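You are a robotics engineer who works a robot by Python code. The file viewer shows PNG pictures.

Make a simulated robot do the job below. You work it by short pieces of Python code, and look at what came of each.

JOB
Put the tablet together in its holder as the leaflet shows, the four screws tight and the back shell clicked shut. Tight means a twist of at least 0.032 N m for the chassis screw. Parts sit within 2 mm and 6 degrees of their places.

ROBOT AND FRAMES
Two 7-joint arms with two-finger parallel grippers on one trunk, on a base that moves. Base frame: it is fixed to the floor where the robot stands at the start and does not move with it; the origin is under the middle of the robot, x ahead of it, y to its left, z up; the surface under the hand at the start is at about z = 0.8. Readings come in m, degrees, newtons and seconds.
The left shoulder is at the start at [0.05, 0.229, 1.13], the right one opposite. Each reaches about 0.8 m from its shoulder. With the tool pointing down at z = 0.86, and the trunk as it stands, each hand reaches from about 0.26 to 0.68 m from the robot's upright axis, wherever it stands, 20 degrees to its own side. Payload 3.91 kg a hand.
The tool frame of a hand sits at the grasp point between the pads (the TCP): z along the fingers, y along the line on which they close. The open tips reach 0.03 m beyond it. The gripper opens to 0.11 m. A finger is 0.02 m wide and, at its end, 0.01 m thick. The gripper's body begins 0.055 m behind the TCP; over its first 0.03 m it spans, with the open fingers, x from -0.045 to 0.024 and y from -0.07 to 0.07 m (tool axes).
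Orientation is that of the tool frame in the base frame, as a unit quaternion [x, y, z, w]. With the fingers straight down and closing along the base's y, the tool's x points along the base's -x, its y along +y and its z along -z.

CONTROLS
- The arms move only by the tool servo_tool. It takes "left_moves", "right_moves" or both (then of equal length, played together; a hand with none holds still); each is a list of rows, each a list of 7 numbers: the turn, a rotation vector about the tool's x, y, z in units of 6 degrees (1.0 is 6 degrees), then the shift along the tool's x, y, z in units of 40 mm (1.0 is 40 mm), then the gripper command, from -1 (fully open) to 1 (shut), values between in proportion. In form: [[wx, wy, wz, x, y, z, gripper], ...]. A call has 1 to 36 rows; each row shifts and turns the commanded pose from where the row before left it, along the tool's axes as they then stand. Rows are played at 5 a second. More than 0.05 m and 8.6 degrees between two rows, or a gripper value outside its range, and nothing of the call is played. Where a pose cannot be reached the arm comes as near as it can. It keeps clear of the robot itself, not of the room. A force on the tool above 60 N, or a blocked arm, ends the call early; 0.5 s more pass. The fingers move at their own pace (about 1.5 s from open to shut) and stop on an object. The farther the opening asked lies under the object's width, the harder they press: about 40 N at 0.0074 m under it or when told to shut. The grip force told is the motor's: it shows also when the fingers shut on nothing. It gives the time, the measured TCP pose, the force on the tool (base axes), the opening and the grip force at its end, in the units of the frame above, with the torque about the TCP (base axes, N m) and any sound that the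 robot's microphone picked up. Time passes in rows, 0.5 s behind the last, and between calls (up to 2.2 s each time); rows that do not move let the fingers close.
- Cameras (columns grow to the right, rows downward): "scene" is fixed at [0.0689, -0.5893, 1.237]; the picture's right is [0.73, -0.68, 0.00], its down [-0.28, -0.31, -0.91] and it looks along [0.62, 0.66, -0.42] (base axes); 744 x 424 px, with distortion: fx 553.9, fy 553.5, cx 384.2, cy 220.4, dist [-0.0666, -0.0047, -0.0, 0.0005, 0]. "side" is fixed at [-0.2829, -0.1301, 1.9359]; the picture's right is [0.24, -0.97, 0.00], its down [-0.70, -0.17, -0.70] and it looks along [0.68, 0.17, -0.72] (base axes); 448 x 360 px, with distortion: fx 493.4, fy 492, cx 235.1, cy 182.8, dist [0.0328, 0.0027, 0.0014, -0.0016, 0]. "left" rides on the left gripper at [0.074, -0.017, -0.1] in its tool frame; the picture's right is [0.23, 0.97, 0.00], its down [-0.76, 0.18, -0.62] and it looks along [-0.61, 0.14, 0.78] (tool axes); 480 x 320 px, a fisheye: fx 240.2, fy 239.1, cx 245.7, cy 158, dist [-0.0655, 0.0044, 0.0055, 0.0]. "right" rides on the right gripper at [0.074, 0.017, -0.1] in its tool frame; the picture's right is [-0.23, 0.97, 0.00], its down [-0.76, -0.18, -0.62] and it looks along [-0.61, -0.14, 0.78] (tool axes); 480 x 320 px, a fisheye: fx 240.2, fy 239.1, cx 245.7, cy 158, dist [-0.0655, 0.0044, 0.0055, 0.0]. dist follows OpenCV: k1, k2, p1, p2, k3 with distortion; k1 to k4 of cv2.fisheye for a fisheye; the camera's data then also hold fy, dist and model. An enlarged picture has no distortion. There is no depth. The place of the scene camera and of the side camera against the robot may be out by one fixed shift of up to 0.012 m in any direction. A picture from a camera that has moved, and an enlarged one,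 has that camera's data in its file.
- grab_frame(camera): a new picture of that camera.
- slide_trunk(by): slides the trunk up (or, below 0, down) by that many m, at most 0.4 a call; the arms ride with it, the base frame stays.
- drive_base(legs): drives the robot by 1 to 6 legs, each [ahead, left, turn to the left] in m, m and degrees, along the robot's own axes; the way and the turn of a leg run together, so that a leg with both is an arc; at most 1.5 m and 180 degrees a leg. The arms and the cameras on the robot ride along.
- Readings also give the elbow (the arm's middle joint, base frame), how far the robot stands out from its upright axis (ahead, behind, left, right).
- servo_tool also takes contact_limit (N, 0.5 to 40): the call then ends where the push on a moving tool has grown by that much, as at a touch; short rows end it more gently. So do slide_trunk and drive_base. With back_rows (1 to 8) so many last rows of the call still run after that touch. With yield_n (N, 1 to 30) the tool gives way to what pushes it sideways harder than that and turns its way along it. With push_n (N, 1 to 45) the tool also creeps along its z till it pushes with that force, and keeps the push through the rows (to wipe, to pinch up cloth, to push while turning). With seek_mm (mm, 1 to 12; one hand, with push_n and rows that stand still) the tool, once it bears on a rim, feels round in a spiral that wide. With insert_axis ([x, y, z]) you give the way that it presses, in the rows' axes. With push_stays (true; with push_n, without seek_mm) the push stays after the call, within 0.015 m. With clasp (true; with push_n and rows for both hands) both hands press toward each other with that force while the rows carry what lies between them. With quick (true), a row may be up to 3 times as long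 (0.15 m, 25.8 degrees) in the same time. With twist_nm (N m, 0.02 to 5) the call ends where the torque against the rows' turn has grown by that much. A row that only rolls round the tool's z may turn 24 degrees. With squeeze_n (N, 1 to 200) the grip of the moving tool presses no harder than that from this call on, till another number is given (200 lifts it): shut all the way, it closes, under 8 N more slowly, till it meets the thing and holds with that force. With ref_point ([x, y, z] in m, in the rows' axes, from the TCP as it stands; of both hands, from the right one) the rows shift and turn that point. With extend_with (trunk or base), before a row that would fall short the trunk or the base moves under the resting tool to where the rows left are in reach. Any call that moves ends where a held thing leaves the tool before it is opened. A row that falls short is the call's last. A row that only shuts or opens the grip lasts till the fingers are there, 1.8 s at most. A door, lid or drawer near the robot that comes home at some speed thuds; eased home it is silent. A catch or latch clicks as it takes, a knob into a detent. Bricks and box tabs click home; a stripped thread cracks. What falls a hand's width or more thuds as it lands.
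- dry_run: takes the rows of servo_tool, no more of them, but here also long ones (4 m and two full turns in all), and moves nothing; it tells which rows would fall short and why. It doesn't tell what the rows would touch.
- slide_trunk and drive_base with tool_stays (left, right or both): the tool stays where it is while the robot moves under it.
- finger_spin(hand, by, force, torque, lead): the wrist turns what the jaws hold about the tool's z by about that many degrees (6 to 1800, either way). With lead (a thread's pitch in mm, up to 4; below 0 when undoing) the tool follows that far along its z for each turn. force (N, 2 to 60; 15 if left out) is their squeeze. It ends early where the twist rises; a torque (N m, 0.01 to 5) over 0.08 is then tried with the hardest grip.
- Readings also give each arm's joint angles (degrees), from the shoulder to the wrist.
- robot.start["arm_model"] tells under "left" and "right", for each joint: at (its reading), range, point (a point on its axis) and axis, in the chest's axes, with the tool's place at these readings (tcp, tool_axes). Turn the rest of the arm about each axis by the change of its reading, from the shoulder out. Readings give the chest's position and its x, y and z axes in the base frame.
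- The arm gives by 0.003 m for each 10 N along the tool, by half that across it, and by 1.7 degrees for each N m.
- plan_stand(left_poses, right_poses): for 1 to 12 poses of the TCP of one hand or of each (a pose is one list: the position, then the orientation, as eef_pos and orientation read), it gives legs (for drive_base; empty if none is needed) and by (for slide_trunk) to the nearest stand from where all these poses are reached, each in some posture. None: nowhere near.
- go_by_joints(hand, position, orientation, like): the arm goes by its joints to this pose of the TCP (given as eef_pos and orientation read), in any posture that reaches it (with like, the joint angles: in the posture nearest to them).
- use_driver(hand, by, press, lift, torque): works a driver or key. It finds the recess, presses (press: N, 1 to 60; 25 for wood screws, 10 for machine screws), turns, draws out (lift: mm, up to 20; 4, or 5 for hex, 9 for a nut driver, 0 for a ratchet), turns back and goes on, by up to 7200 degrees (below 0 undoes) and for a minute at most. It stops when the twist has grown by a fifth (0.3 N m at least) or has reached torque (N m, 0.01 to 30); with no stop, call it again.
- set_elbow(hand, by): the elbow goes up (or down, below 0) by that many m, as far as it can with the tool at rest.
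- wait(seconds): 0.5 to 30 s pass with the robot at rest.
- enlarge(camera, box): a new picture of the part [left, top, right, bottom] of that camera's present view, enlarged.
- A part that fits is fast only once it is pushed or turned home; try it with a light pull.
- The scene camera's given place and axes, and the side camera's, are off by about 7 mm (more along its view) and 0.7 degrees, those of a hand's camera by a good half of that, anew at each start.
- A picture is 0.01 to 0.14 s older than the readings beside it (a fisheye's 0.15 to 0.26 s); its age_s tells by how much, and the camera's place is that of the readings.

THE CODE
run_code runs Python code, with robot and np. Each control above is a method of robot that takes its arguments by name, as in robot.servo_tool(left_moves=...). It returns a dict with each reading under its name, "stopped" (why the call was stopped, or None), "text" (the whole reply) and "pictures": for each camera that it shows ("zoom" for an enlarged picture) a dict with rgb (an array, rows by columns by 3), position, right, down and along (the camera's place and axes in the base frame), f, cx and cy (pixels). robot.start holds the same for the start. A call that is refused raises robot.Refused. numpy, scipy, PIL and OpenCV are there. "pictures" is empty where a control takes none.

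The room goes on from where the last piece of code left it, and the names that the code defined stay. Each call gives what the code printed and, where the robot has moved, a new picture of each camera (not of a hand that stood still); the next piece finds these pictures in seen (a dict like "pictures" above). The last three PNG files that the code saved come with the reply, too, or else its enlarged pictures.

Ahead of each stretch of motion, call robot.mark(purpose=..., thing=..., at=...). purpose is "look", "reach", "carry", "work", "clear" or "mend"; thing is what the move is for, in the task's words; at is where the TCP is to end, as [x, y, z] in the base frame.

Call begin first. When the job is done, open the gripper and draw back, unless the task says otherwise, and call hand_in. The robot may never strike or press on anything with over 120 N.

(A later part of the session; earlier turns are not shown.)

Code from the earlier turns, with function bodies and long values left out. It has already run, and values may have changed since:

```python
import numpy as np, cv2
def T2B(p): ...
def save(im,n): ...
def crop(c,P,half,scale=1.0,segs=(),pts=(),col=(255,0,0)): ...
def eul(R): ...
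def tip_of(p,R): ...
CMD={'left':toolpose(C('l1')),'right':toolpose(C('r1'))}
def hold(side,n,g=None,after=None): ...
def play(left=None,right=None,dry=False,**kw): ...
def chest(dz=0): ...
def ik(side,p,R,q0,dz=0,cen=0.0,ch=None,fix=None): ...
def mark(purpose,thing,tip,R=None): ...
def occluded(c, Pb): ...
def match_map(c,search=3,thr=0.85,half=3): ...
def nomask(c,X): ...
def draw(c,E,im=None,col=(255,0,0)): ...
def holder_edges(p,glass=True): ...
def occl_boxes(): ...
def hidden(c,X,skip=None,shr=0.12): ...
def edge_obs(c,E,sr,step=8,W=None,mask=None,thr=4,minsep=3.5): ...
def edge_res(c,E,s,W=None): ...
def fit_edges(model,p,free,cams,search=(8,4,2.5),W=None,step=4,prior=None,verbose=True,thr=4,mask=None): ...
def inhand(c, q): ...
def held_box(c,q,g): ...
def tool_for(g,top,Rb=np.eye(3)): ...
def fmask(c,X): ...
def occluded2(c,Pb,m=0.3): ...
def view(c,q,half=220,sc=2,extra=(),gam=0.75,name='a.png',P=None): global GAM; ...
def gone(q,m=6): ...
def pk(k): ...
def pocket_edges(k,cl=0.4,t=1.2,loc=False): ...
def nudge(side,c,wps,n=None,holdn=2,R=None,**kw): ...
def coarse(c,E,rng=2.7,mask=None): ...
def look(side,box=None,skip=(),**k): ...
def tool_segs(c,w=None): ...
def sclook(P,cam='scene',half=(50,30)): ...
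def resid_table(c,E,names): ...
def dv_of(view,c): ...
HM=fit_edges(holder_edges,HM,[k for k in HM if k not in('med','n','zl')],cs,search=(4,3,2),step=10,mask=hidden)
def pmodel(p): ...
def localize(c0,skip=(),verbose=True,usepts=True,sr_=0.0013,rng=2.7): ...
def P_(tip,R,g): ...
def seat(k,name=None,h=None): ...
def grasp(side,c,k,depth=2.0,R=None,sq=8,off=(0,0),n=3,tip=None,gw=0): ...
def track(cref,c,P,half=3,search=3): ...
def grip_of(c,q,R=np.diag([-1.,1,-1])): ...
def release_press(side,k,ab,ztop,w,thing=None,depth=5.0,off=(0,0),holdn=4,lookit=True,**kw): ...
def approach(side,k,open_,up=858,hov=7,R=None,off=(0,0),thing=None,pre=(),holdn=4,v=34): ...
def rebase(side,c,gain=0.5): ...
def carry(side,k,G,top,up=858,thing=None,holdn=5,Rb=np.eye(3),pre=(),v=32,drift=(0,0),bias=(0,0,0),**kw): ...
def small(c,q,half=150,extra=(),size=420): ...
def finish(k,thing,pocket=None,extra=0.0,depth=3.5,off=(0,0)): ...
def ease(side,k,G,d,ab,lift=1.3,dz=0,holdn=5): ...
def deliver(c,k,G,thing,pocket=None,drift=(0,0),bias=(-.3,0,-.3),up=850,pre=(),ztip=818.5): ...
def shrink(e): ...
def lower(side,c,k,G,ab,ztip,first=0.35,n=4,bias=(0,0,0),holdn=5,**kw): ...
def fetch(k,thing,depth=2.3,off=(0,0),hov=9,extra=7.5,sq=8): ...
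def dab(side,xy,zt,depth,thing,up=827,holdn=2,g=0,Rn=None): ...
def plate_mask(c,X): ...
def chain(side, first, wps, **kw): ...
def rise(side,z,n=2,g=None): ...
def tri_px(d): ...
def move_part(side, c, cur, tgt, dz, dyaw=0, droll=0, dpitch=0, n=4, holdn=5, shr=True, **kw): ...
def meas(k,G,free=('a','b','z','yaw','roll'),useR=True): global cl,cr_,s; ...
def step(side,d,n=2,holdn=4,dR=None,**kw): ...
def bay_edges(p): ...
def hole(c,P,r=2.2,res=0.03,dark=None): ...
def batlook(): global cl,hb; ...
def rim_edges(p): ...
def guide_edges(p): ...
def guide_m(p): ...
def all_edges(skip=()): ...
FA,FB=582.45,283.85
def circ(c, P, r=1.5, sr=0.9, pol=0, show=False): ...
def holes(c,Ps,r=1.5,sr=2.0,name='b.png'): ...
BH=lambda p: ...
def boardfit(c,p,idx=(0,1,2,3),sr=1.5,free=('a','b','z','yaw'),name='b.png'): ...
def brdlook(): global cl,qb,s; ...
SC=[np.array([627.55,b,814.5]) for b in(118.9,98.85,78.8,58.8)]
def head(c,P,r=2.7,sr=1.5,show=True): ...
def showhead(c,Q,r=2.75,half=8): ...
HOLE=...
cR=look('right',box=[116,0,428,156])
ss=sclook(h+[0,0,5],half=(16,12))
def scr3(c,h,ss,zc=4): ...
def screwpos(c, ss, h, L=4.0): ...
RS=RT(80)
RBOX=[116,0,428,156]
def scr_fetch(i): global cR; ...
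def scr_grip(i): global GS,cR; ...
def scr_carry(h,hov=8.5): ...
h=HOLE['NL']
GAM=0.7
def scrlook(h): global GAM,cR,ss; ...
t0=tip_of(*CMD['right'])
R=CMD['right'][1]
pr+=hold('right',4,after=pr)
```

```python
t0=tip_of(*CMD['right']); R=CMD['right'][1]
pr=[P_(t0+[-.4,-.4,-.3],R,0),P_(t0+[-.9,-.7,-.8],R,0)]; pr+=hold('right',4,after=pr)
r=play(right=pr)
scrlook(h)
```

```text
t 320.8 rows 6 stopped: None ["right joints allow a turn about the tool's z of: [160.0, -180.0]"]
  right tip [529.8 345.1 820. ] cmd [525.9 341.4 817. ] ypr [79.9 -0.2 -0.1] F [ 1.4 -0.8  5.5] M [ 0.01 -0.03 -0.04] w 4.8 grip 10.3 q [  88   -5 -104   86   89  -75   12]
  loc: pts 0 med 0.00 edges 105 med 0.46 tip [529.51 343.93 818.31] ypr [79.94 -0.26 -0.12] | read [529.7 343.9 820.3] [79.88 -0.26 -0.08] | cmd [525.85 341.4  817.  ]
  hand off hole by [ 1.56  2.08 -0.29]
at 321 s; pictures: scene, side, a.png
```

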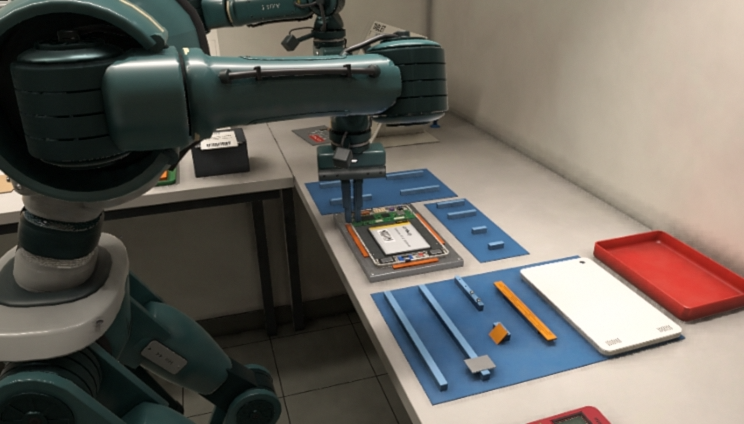

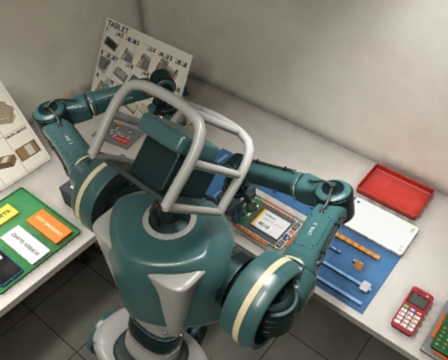

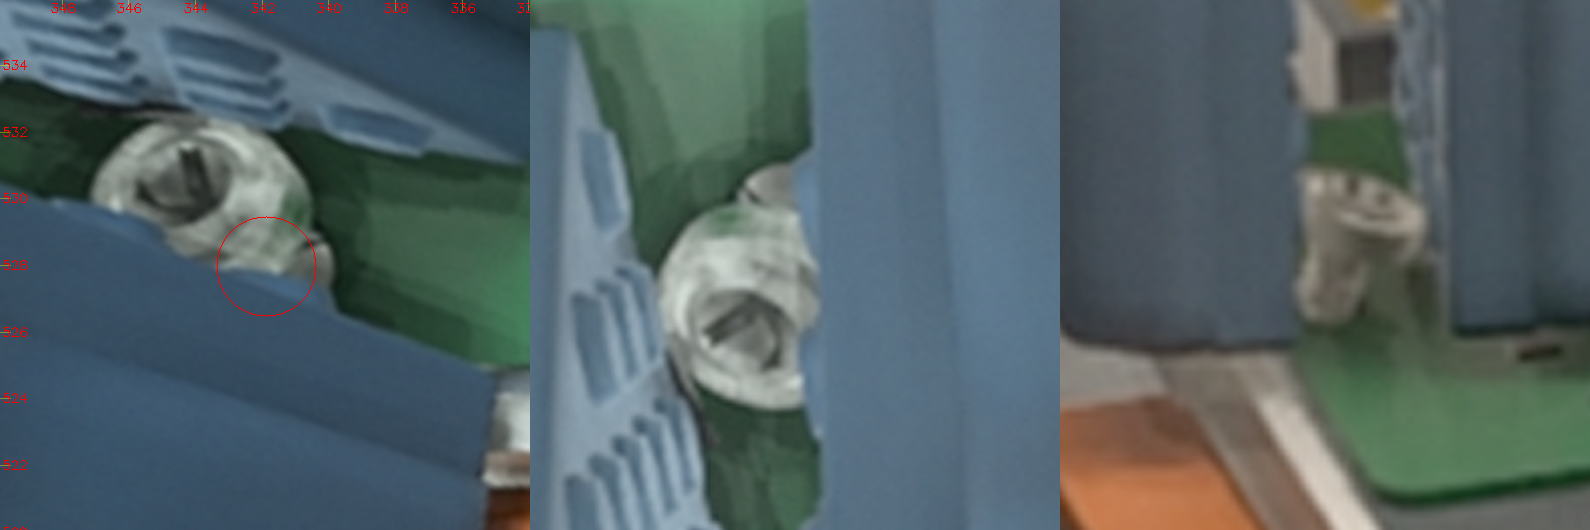

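```python
t0=tip_of(*CMD['right']); R=CMD['right'][1]
pr=[P_(t0+[0,-.4,.7],R,0),P_(t0+[-.1,-.9,.9],R,0)]; pr+=hold('right',4,after=pr)
r=play(right=pr)
scrlook(h)
```

```text
t 322.1 rows 6 stopped: None ["right joints allow a turn about the tool's z of: [160.0, -180.0]"]
  right tip [528.6 343.6 820.9] cmd [525.8 340.5 817.9] ypr [79.9 -0.4  0.2] F [-0.1  1.   3.3] M [ 0.03  0.01 -0.02] w 4.8 grip 10.2 q [  88   -5 -104   87   89  -75   12]
  loc: pts 0 med 0.00 edges 106 med 0.36 tip [528.86 343.7  818.97] ypr [79.98 -0.35  0.09] | read [529.  343.7 820.1] [79.92 -0.35  0.11] | cmd [525.75 340.5  817.9 ]
  hand off hole by [0.91 1.85 0.37]
at 322 s; pictures: scene, side, a.png
```

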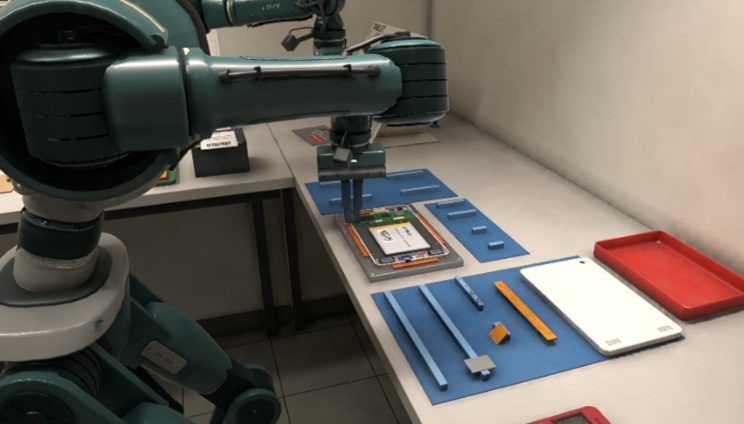

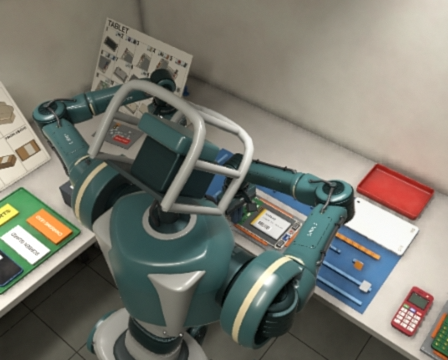

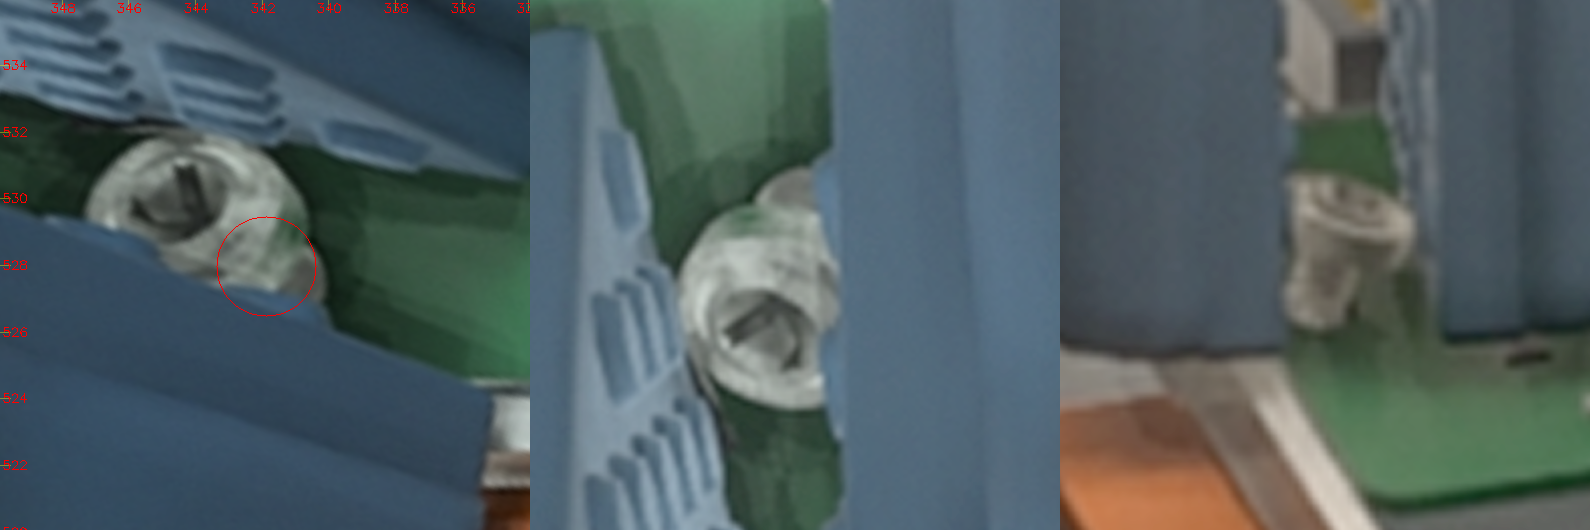

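```python
t0=tip_of(*CMD['right']); R=CMD['right'][1]
pr=[P_(t0,R,0),P_(t0+[-.5,0,0],R,0),P_(t0+[-1.0,0,0],R,0),P_(t0+[-1.4,0,0],R,0)]; pr+=hold('right',4,after=pr)
r=play(right=pr,squeeze_n=3)
scrlook(h)
```

```text
t 323.8 rows 8 stopped: None ["right joints allow a turn about the tool's z of: [160.0, -180.0]"]
  right tip [528.5 343.6 819. ] cmd [524.4 340.5 817.9] ypr [79.9  0.3  0. ] F [ 2.  -0.2  0.3] M [-0.01 -0.09 -0.05] w 5.0 grip 5.4 q [  88   -5 -105   86   89  -76   12]
  loc: pts 0 med 0.00 edges 109 med 0.30 tip [528.04 342.82 821.72] ypr [79.95  0.21 -0.05] | read [528.2 342.8 819.1] [79.93  0.19 -0.04] | cmd [524.35 340.5  817.9 ]
  hand off hole by [0.09 0.97 3.12]
at 324 s; pictures: scene, side, a.png
```

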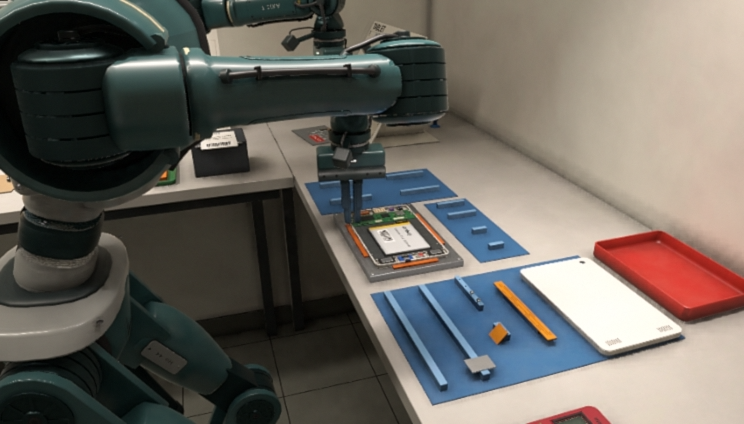

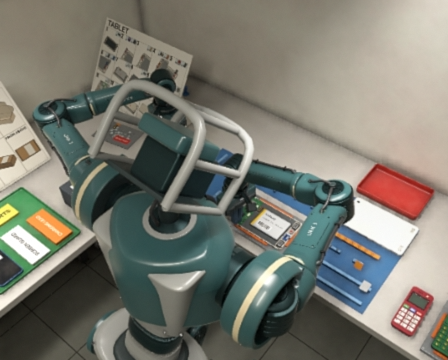

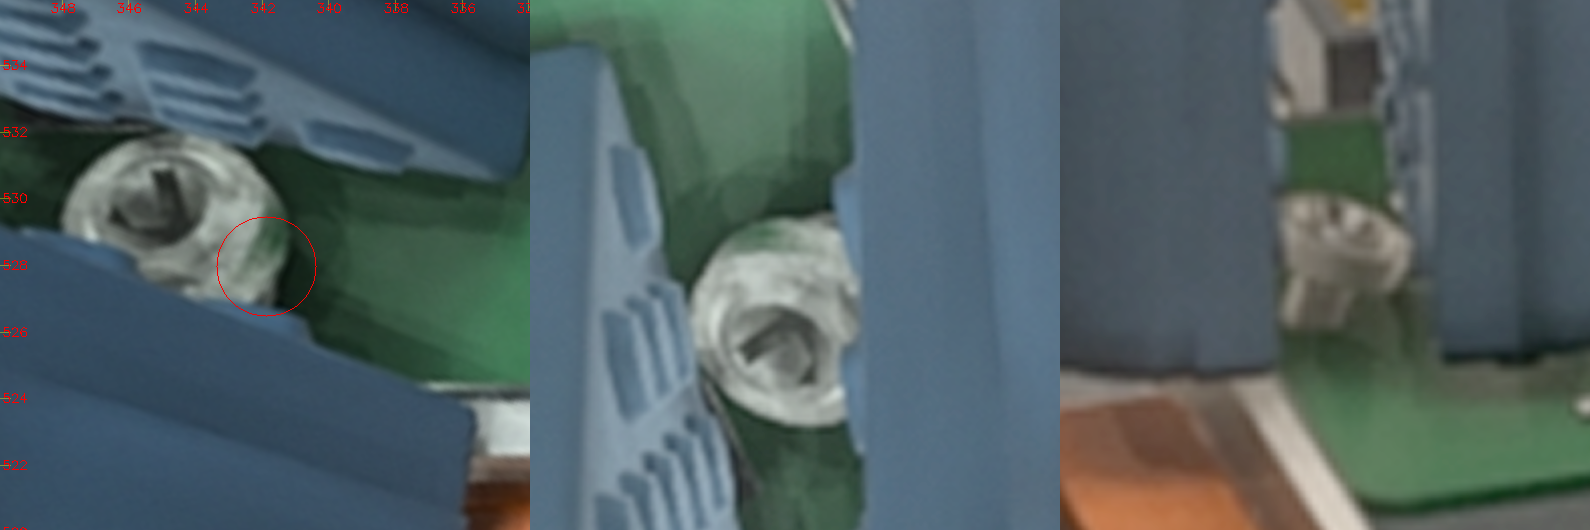

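```python
t0=tip_of(*CMD['right']); R=CMD['right'][1]
mark('clear','screw',h+[0,0,10],R)
pr=[P_(t0+[.3,0,-.4],R,0),P_(t0+[.6,0,-.4],R,10),P_(t0+[.6,0,0],R,10),P_(t0+[.6,0,3],R,11),P_(t0+[.6,0,8],R,11)]; pr+=hold('right',3,after=pr)
r=play(right=pr,squeeze_n=8)
scrlook(h)
```

```text
t 325.7 rows 8 stopped: None ["right joints allow a turn about the tool's z of: [160.0, -180.0]"]
  right tip [528.8 343.3 826.7] cmd [525.  340.5 825.9] ypr [79.9  0.3  0. ] F [ 0.2 -0.  -0.3] M [-0.04  0.    0.03] w 9.9 grip 0.1 q [  89   -5 -104   87   89  -76   12]
  loc: pts 0 med 0.00 edges 118 med 0.28 tip [527.82 342.9  826.67] ypr [79.97  0.17 -0.11] | read [528.8 342.9 826.8] [79.91  0.18 -0.01] | cmd [524.95 340.5  825.9 ]
  hand off hole by [-0.13  1.05  8.07]
at 326 s; pictures: scene, right, side, a.png
```

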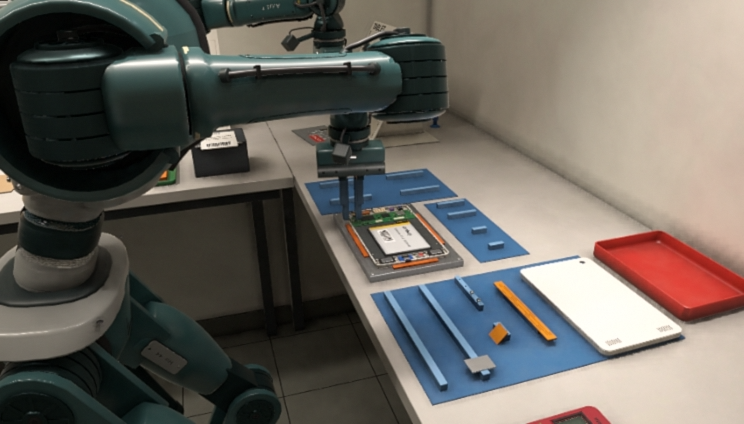

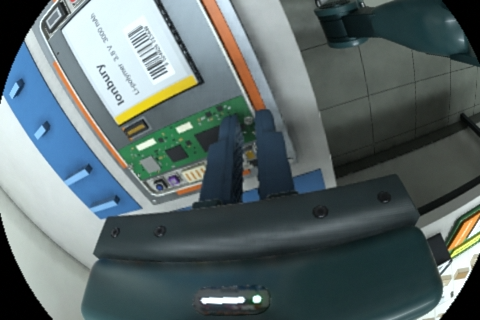

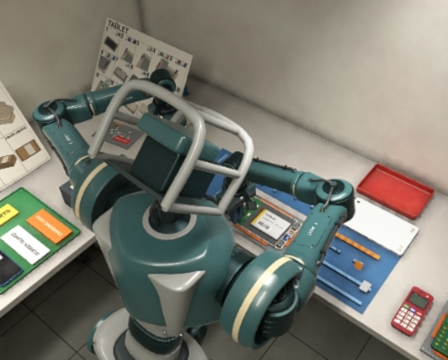

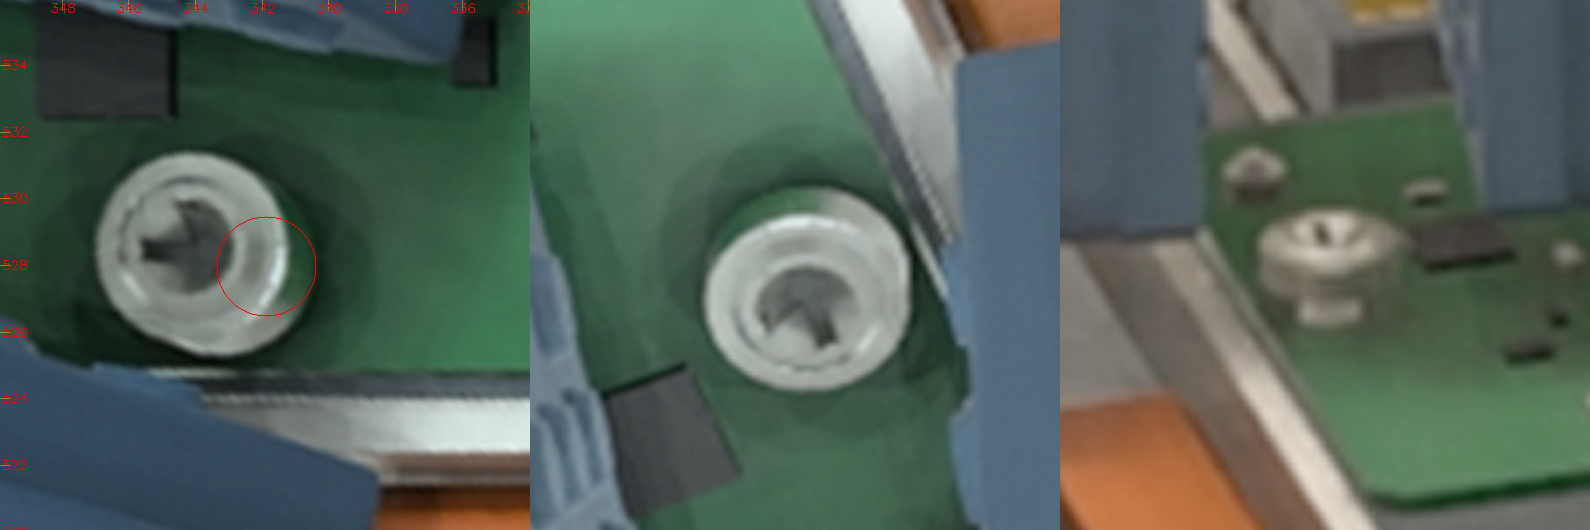

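```python
def scr_centre(i,tol=0.4,tries=3):
    global cR
    P=SC[i]; y=np.array([-np.sin(np.radians(80)),np.cos(np.radians(80))])
    for it in range(tries):
        e=P[:2]-cR['tip'][:2]; dz=812.45-cR['tip'][2]; print('  err',e.round(2),'across %.2f dz %.2f'%(e@y,dz))
        if abs(e@y)<tol and np.linalg.norm(e)<1.2 and -0.45<dz<0.5: return True
        step('right',np.r_[shrink(e) if it==0 else e*0.7,dz*0.8],n=1,holdn=4); cR=look('right',box=RBOX)
    return False
def scr_close():
    global cR,GS
    pr=hold('right',1,0); pr+=hold('right',2,after=pr); r=play(right=pr,squeeze_n=8); cR=look('right',box=RBOX); GS=cR; return r
scr_fetch(2); ok=scr_centre(2); print(ok)
save(np.hstack([showhead(cR,SC[2]),view(cR,None,half=132,sc=2.01,P=SC[2],name=None)[:530,:530]]),'a.png')
```

```text
t 329.2 rows 17 stopped: None ["right joints allow a turn about the tool's z of: [190.0, -150.0]"]
  right tip [630.7  79.7 824.5] cmd [627.6  78.8 821. ] ypr [79.9  0.3  0. ] F [-0.4  0.1  0.1] M [ 0.01 -0.02  0.  ] w 9.9 grip 0.0 q [  92   35 -108   96   89  -73  -20]
  loc: pts 7 med 0.56 edges 320 med 0.23 tip [630.13  79.64 824.08] ypr [79.94  0.26 -0.13] | read [630.5  79.8 824.1] [79.91  0.2  -0.07] | cmd [627.55  78.8  821.  ]
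t 330.7 rows 7 stopped: None ["right joints allow a turn about the tool's z of: [190.0, -150.0]"]
  right tip [629.5  79.2 813.3] cmd [628.3  79.1 813. ] ypr [79.9  0.3  0. ] F [0.3 0.3 1.2] M [ 0.   -0.01 -0.03] w 9.9 grip 0.1 q [  90   35 -108   96   88  -72  -19]
  loc: pts 7 med 0.63 edges 302 med 0.22 tip [628.61  79.63 812.48] ypr [79.96  0.28 -0.15] | read [628.9  79.1 812.6] [79.91  0.19 -0.02] | cmd [628.3   79.14 813.  ]
   head [627.05  78.05 814.5 ] 2.5 from tip [-1.56 -1.58  2.02]
  err [-1.06 -0.83] across 0.90 dz -0.03
t 331.8 rows 5 stopped: None ["right joints allow a turn about the tool's z of: [190.0, -150.0]"]
  right tip [629.5  79.2 813.3] cmd [627.7  78.6 813. ] ypr [79.9  0.3  0. ] F [ 0.4 -0.   0.7] M [ 0.04 -0.01  0.  ] w 9.9 grip 0.1 q [  90   35 -108   96   88  -72  -19]
  loc: pts 7 med 0.52 edges 301 med 0.21 tip [628.6   79.64 812.48] ypr [79.95  0.27 -0.15] | read [628.9  79.1 812.6] [79.91  0.19 -0.01] | cmd [627.67  78.64 812.97]
  err [-1.05 -0.84] across 0.88 dz -0.03
t 332.9 rows 5 stopped: None ["right joints allow a turn about the tool's z of: [190.0, -150.0]"]
  right tip [627.3  80.1 811.5] cmd [626.9  78.1 813. ] ypr [79.9  0.1  0.1] F [-0.1  1.   2.6] M [ 0.06 -0.03  0.05] w 9.9 grip 0.1 q [  90   36 -108   97   88  -72  -19]
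  loc: pts 7 med 0.54 edges 301 med 0.21 tip [627.38  79.35 812.42] ypr [79.96  0.16 -0.15] | read [627.2  79.4 811.8] [79.93  0.07  0.02] | cmd [626.93  78.05 812.95]
  err [ 0.17 -0.55] across -0.27 dz 0.03
True
at 333 s; pictures: scene, right, side, a.png
```

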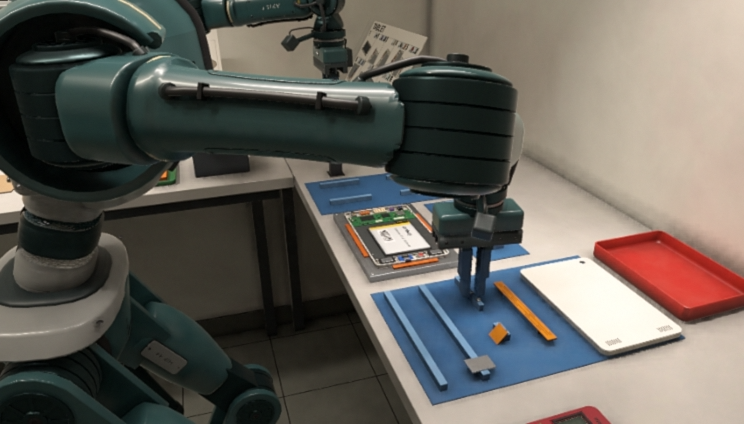

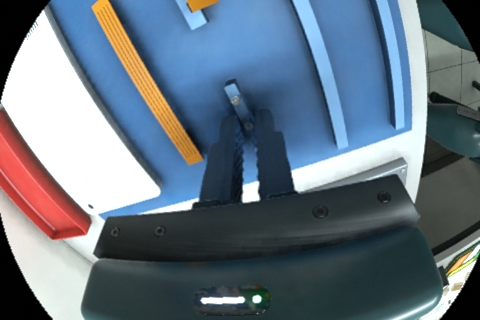

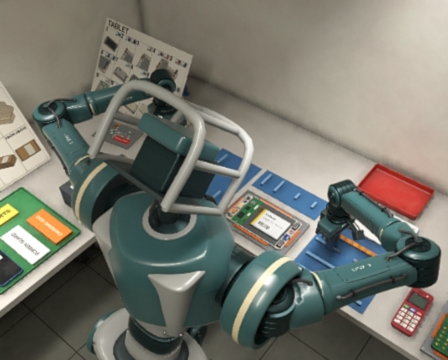

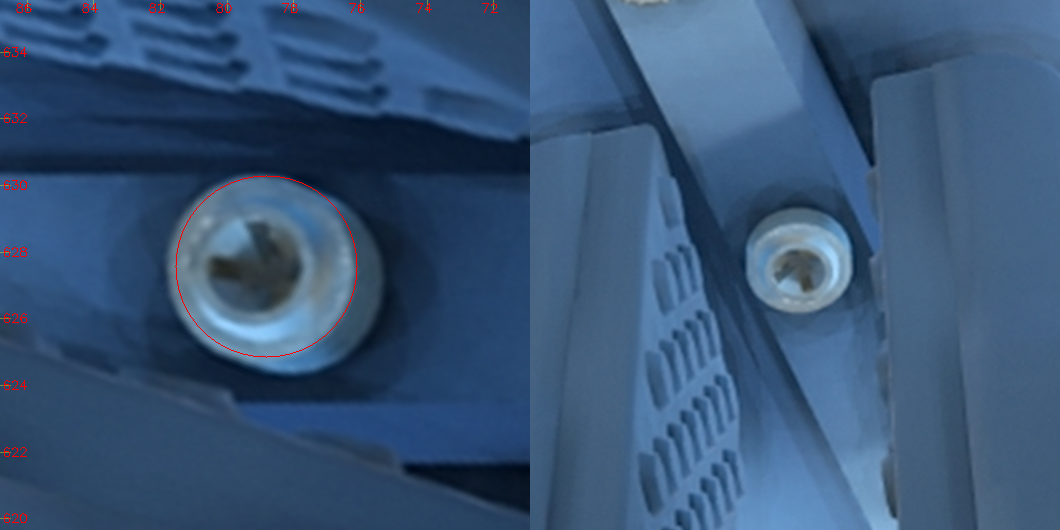

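```python
r=scr_close(); i0=showhead(cR,SC[2]); h=HOLE['FR']
if r['right_width']>0.00505: scr_carry(h,hov=7)
save(i0,'b.png')
```

```text
t 333.9 rows 3 stopped: None ["right joints allow a turn about the tool's z of: [190.0, -150.0]"]
  right tip [627.2  80.1 811.5] cmd [626.9  78.1 813. ] ypr [79.9 -0.  -0.2] F [0.  0.1 2.6] M [ 0.01 -0.02  0.  ] w 5.0 grip 10.0 q [  90   36 -108   97   88  -72  -19]
  loc: pts 7 med 0.53 edges 290 med 0.21 tip [627.14  79.34 812.46] ypr [79.96  0.1  -0.19] | read [627.   79.5 811.8] [79.93 -0.02 -0.07] | cmd [626.93  78.05 812.95]
at 334 s; pictures: scene, right, side, b.png
```

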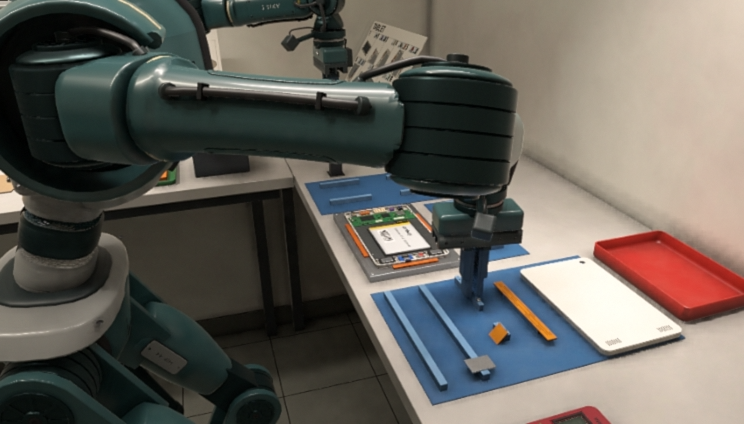

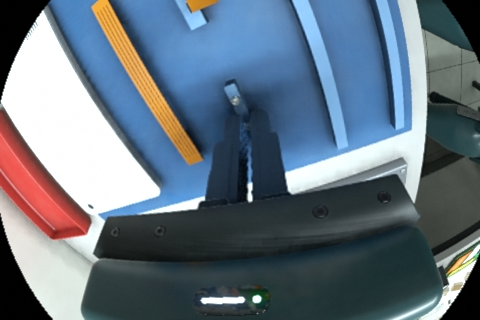

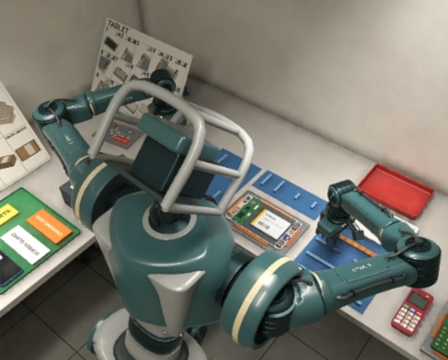

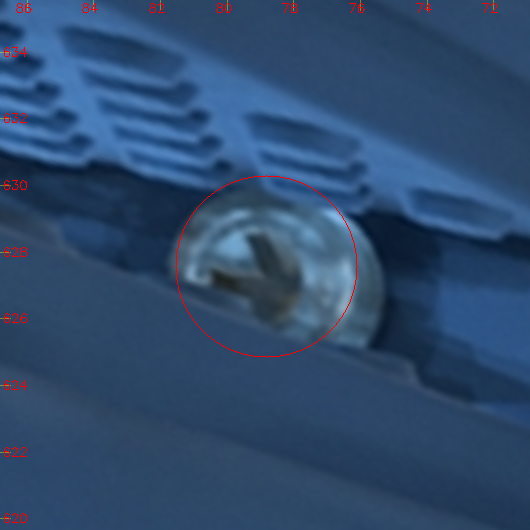

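```python
scr_carry(h,hov=6.5)
save(view(cR,None,half=330,sc=1.3,P=h,name=None,extra=[rim_edges(HM),guide_edges(HM)]),'b.png')
```

```text
t 337.2 rows 16 stopped: None ["right joints allow a turn about the tool's z of: [180.0, -160.0]"]
  right tip [638.2 223.5 826. ] cmd [637.  221.8 825.1] ypr [79.9 -0.1 -0.1] F [ 0.3 -0.6 -0.5] M [0.01 0.03 0.  ] w 5.1 grip 10.1 q [  89   12 -104   82   91  -76  -11]
  loc: pts 2 med 0.33 edges 350 med 0.33 tip [637.   223.43 825.49] ypr [79.99 -0.04 -0.15] | read [638.  223.8 825.8] [79.93 -0.04 -0.06] | cmd [636.95 221.85 825.1 ]
  hand off hole by [0.05 1.58 8.19]
at 337 s; pictures: scene, right, side, a.png, b.png
```

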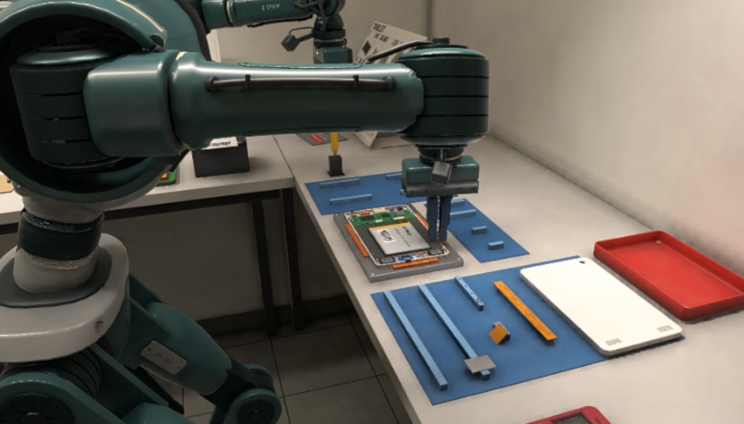

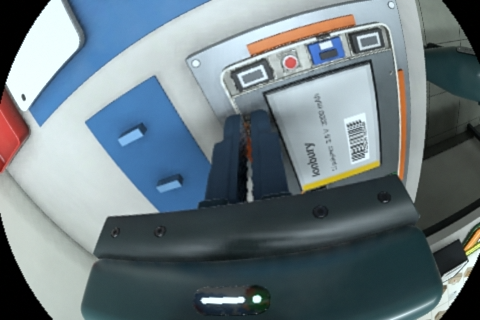

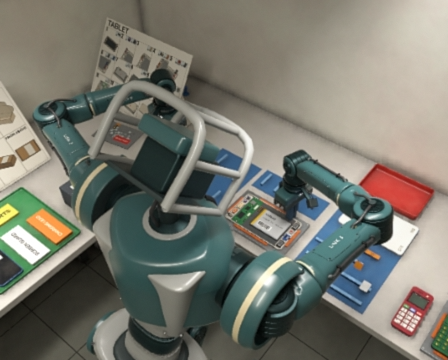

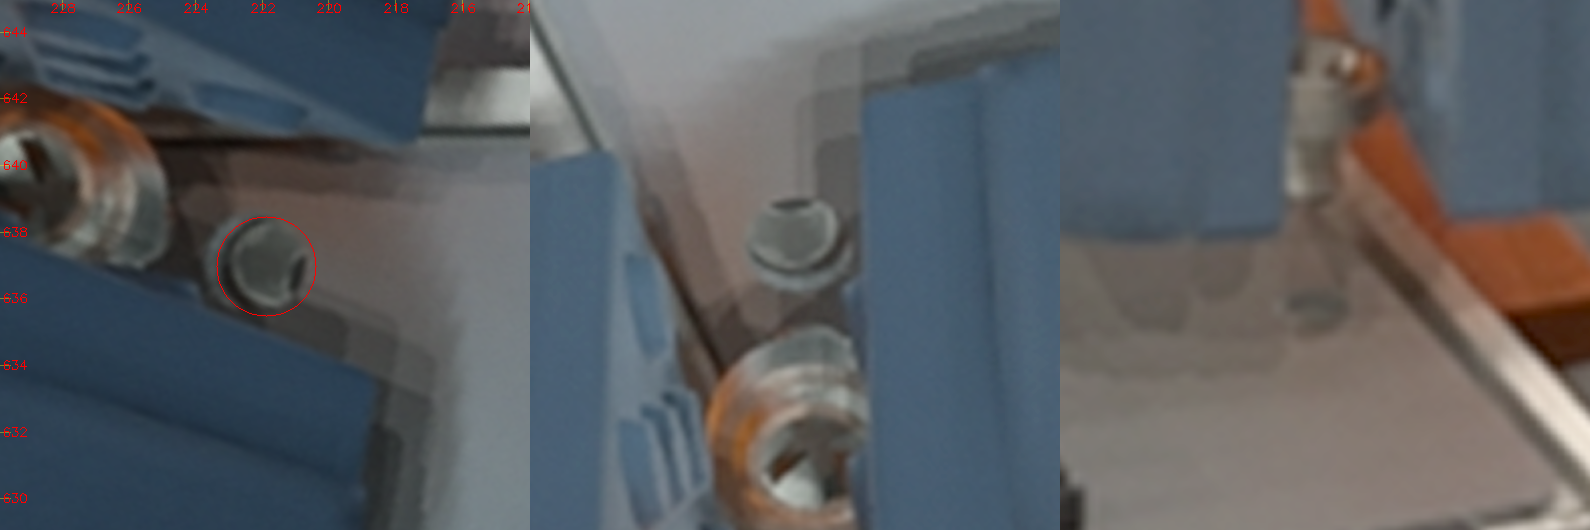

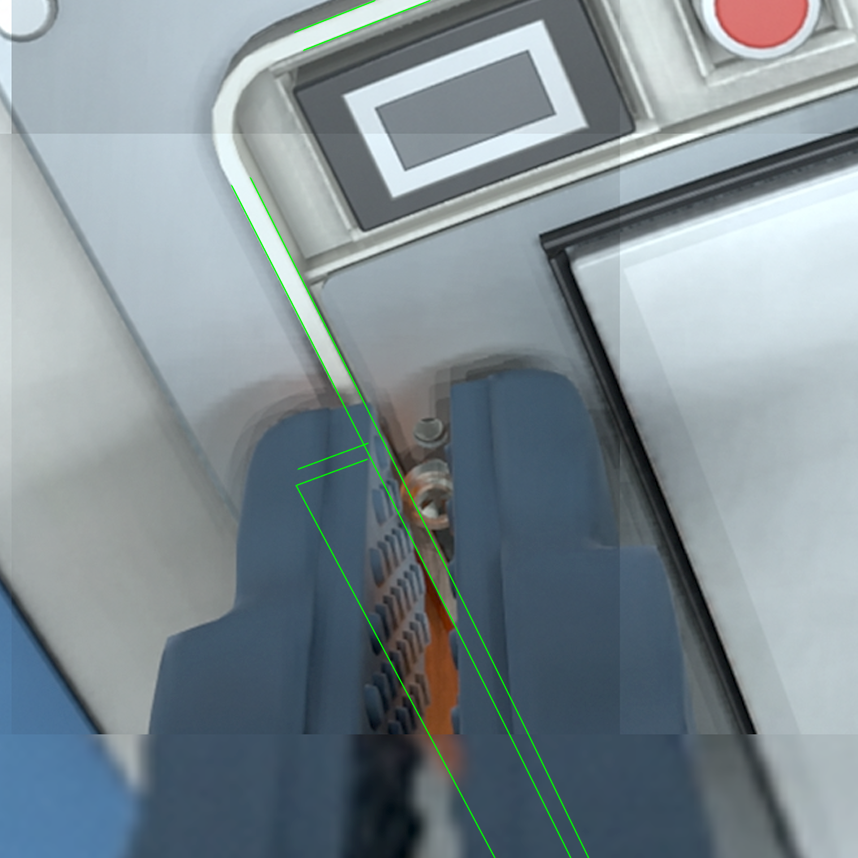

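```python
r=step('right',[-0.1,-0.45,-2.9],n=3,holdn=4)
scrlook(h)
```

```text
t 338.7 rows 7 stopped: None ["right joints allow a turn about the tool's z of: [180.0, -160.0]"]
  right tip [635.9 223.  819.9] cmd [636.8 221.4 822.2] ypr [79.9 -0.1 -0.1] F [ 0.3 -0.3  0.2] M [0.01 0.04 0.  ] w 5.1 grip 9.8 q [  89   12 -105   82   91  -75  -11]
  loc: pts 2 med 0.46 edges 344 med 0.31 tip [637.36 222.35 820.79] ypr [79.99  0.   -0.13] | read [635.8 222.5 820.1] [79.94  0.01 -0.02] | cmd [636.85 221.4  822.2 ]
  hand off hole by [0.41 0.5  3.49]
at 339 s; pictures: scene, right, side, a.png
```

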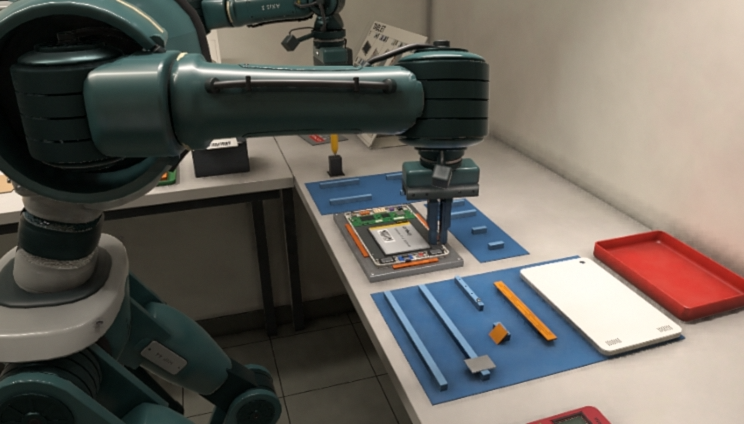

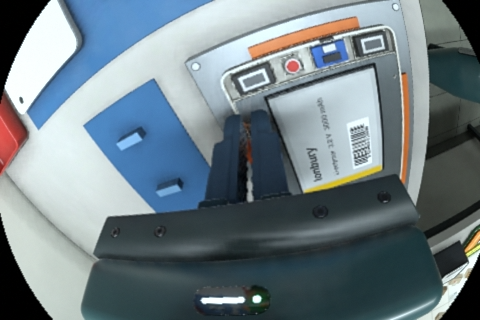

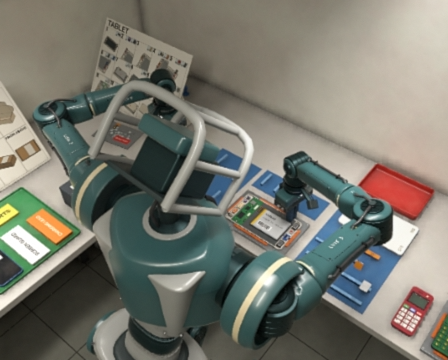

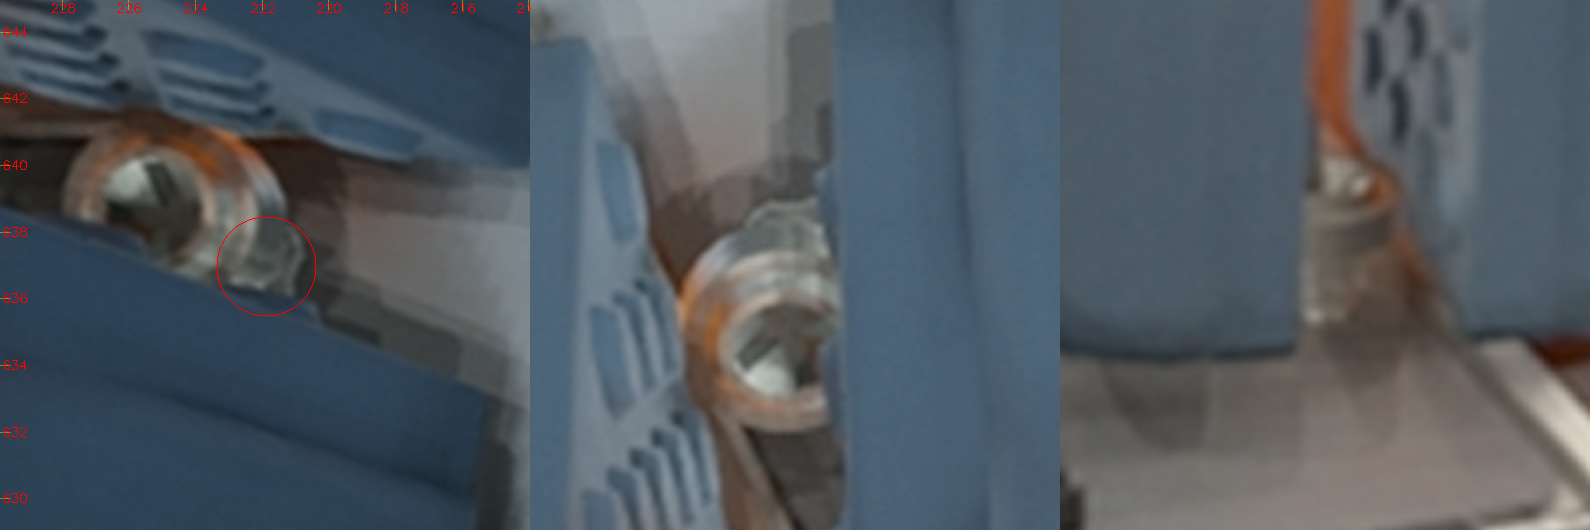

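```python
r=step('right',[-0.1,0.05,-1.3],n=2,holdn=4)
scrlook(h)
```

```text
t 340.0 rows 6 stopped: None ["right joints allow a turn about the tool's z of: [180.0, -160.0]"]
  right tip [636.1 223.4 818.4] cmd [636.8 221.4 820.9] ypr [79.9 -0.  -0.2] F [-0.2 -0.3  2.1] M [ 0.   -0.01 -0.04] w 5.1 grip 9.5 q [  88   12 -105   82   91  -75  -11]
  loc: pts 2 med 0.60 edges 344 med 0.45 tip [637.31 222.35 819.25] ypr [79.96 -0.07 -0.18] | read [636.5 223.  818.3] [79.91 -0.07 -0.06] | cmd [636.75 221.45 820.9 ]
  hand off hole by [0.36 0.5  1.95]
at 340 s; pictures: scene, side, a.png
```

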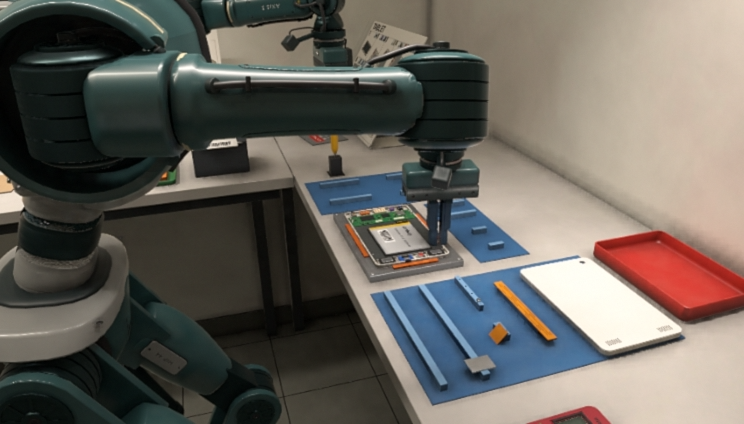

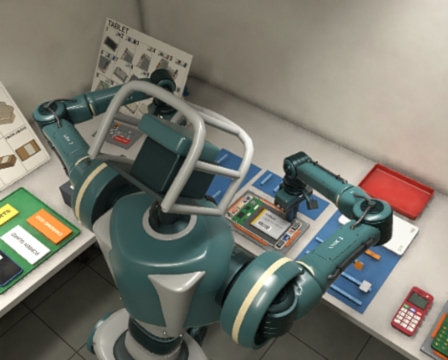

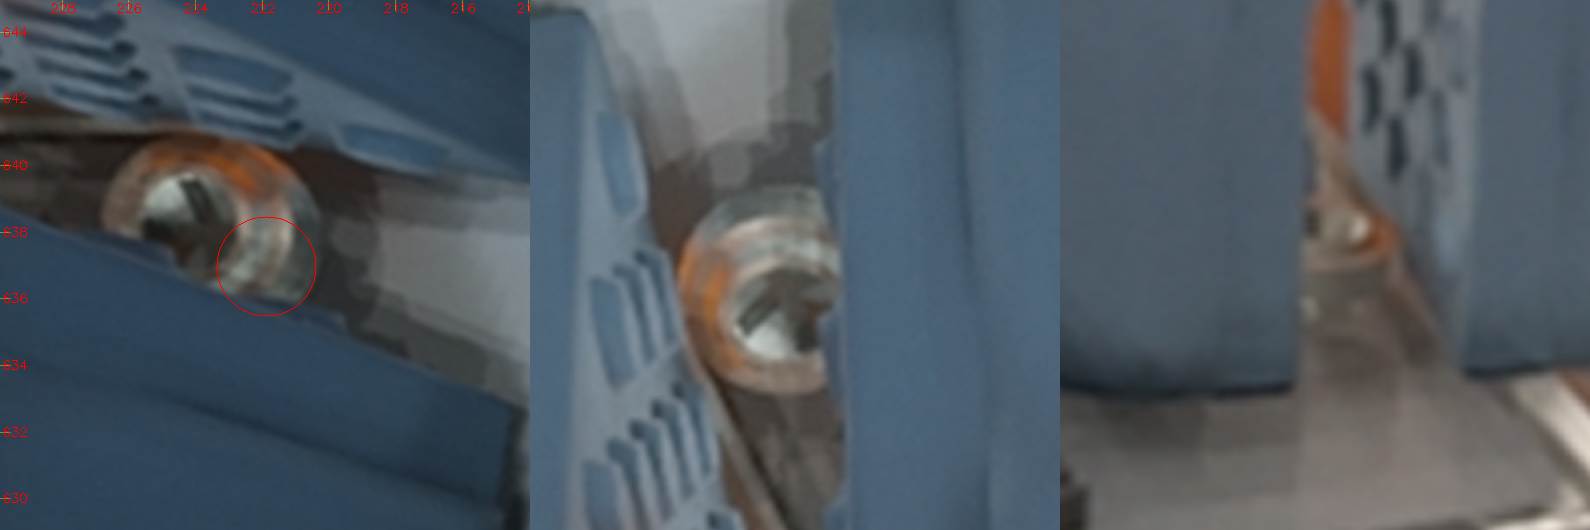

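```python
def scr_release(h):
    t0=tip_of(*CMD['right']); R=CMD['right'][1]; mark('clear','screw',h+[0,0,10],R)
    pr=[P_(t0+[0,0,.3],R,8.6),P_(t0+[0,0,1],R,8.6),P_(t0+[0,0,3],R,8.6),P_(t0+[0,0,7],R,8.6)]
    return pr
pr=scr_release(h); t0=tip_of(*CMD['right']); P=SC[3]; mark('reach','screw',P-[0,0,2.1],RS)
pr=chain('right',pr,[([t0[0],t0[1],836],None,9),([t0[0],t0[1]-15,846],None,11),([P[0],P[1],846],RS,11),(P+[0,0,7.5],RS,11)],v=34,rad=12); pr+=hold('right',4,after=pr)
r=play(right=pr); cR=look('right',box=RBOX)
ss=sclook([FA,FB,818],half=(62,36)); GAM=0.7
save(np.hstack([crop(ss,T2B(HOLE[k_]+[0,0,2]),30,7)[0] for k_ in('NL','FL','NR','FR')]),'a.png')
```

```text
t 343.6 rows 17 stopped: None ["right joints allow a turn about the tool's z of: [190.0, -150.0]"]
  right tip [626.7  58.8 819.4] cmd [627.6  58.8 822. ] ypr [80.  0.  0.] F [0.9 0.1 0.9] M [-0.03  0.02 -0.02] w 11.0 grip 0.0 q [  91   39 -108   98   88  -73  -22]
  loc: pts 6 med 0.80 edges 366 med 0.24 tip [627.5   58.84 819.52] ypr [79.99  0.15 -0.24] | read [627.4  58.3 818.9] [79.97  0.08 -0.09] | cmd [627.55  58.8  822.  ]
at 344 s; pictures: scene, right, side, a.png
```

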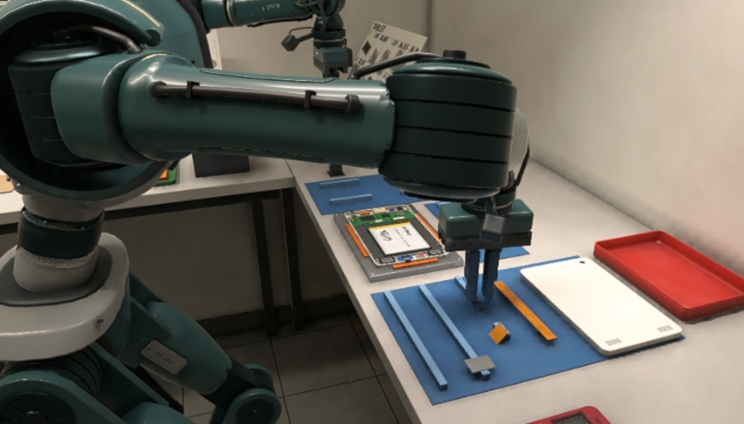

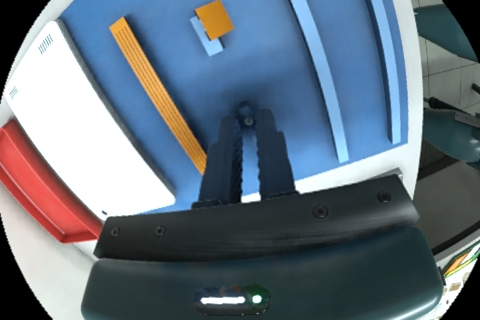

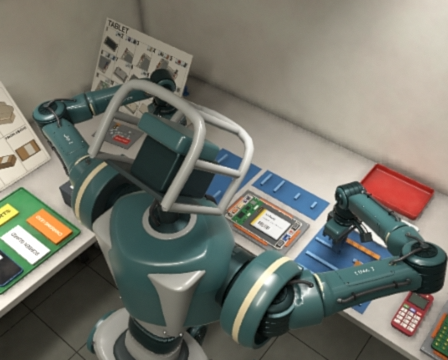

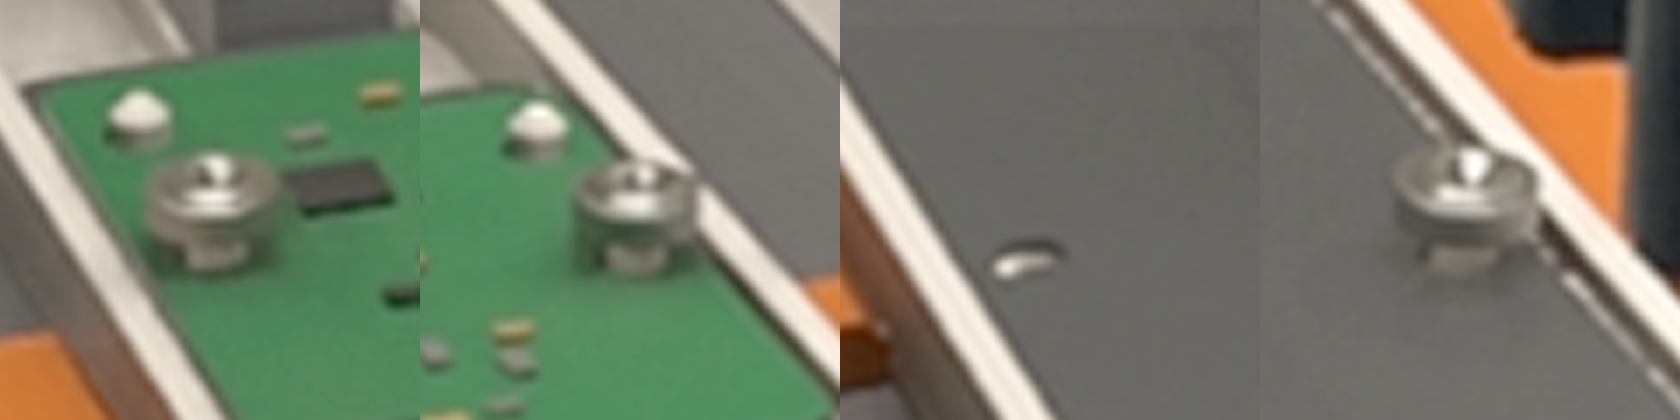

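```python
r=move_part('right',cR,cR['tip'],SC[3],813.3-cR['tip'][2],n=3,holdn=4); cR=look('right',box=RBOX)
print(SC[3]-cR['tip'])
save(np.hstack([showhead(cR,SC[3]),view(cR,None,half=132,sc=2.01,P=SC[3],name=None)[:530,:530]]),'a.png')
```

```text
t 345.1 rows 7 stopped: None ["right joints allow a turn about the tool's z of: [190.0, -150.0]"]
  right tip [628.1  58.3 812.7] cmd [627.5  58.8 813.3] ypr [80.   0.1 -0.2] F [-1.  -0.7  0.4] M [0.   0.04 0.02] w 11.0 grip 0.2 q [  90   39 -108   97   88  -72  -22]
  loc: pts 6 med 0.67 edges 366 med 0.19 tip [627.65  58.58 813.28] ypr [80.    0.18 -0.23] | read [627.2  58.1 812.8] [80.03  0.11 -0.12] | cmd [627.53  58.81 813.3 ]
[-0.0999  0.2223  1.2161]
at 345 s; pictures: scene, right, side, a.png
```

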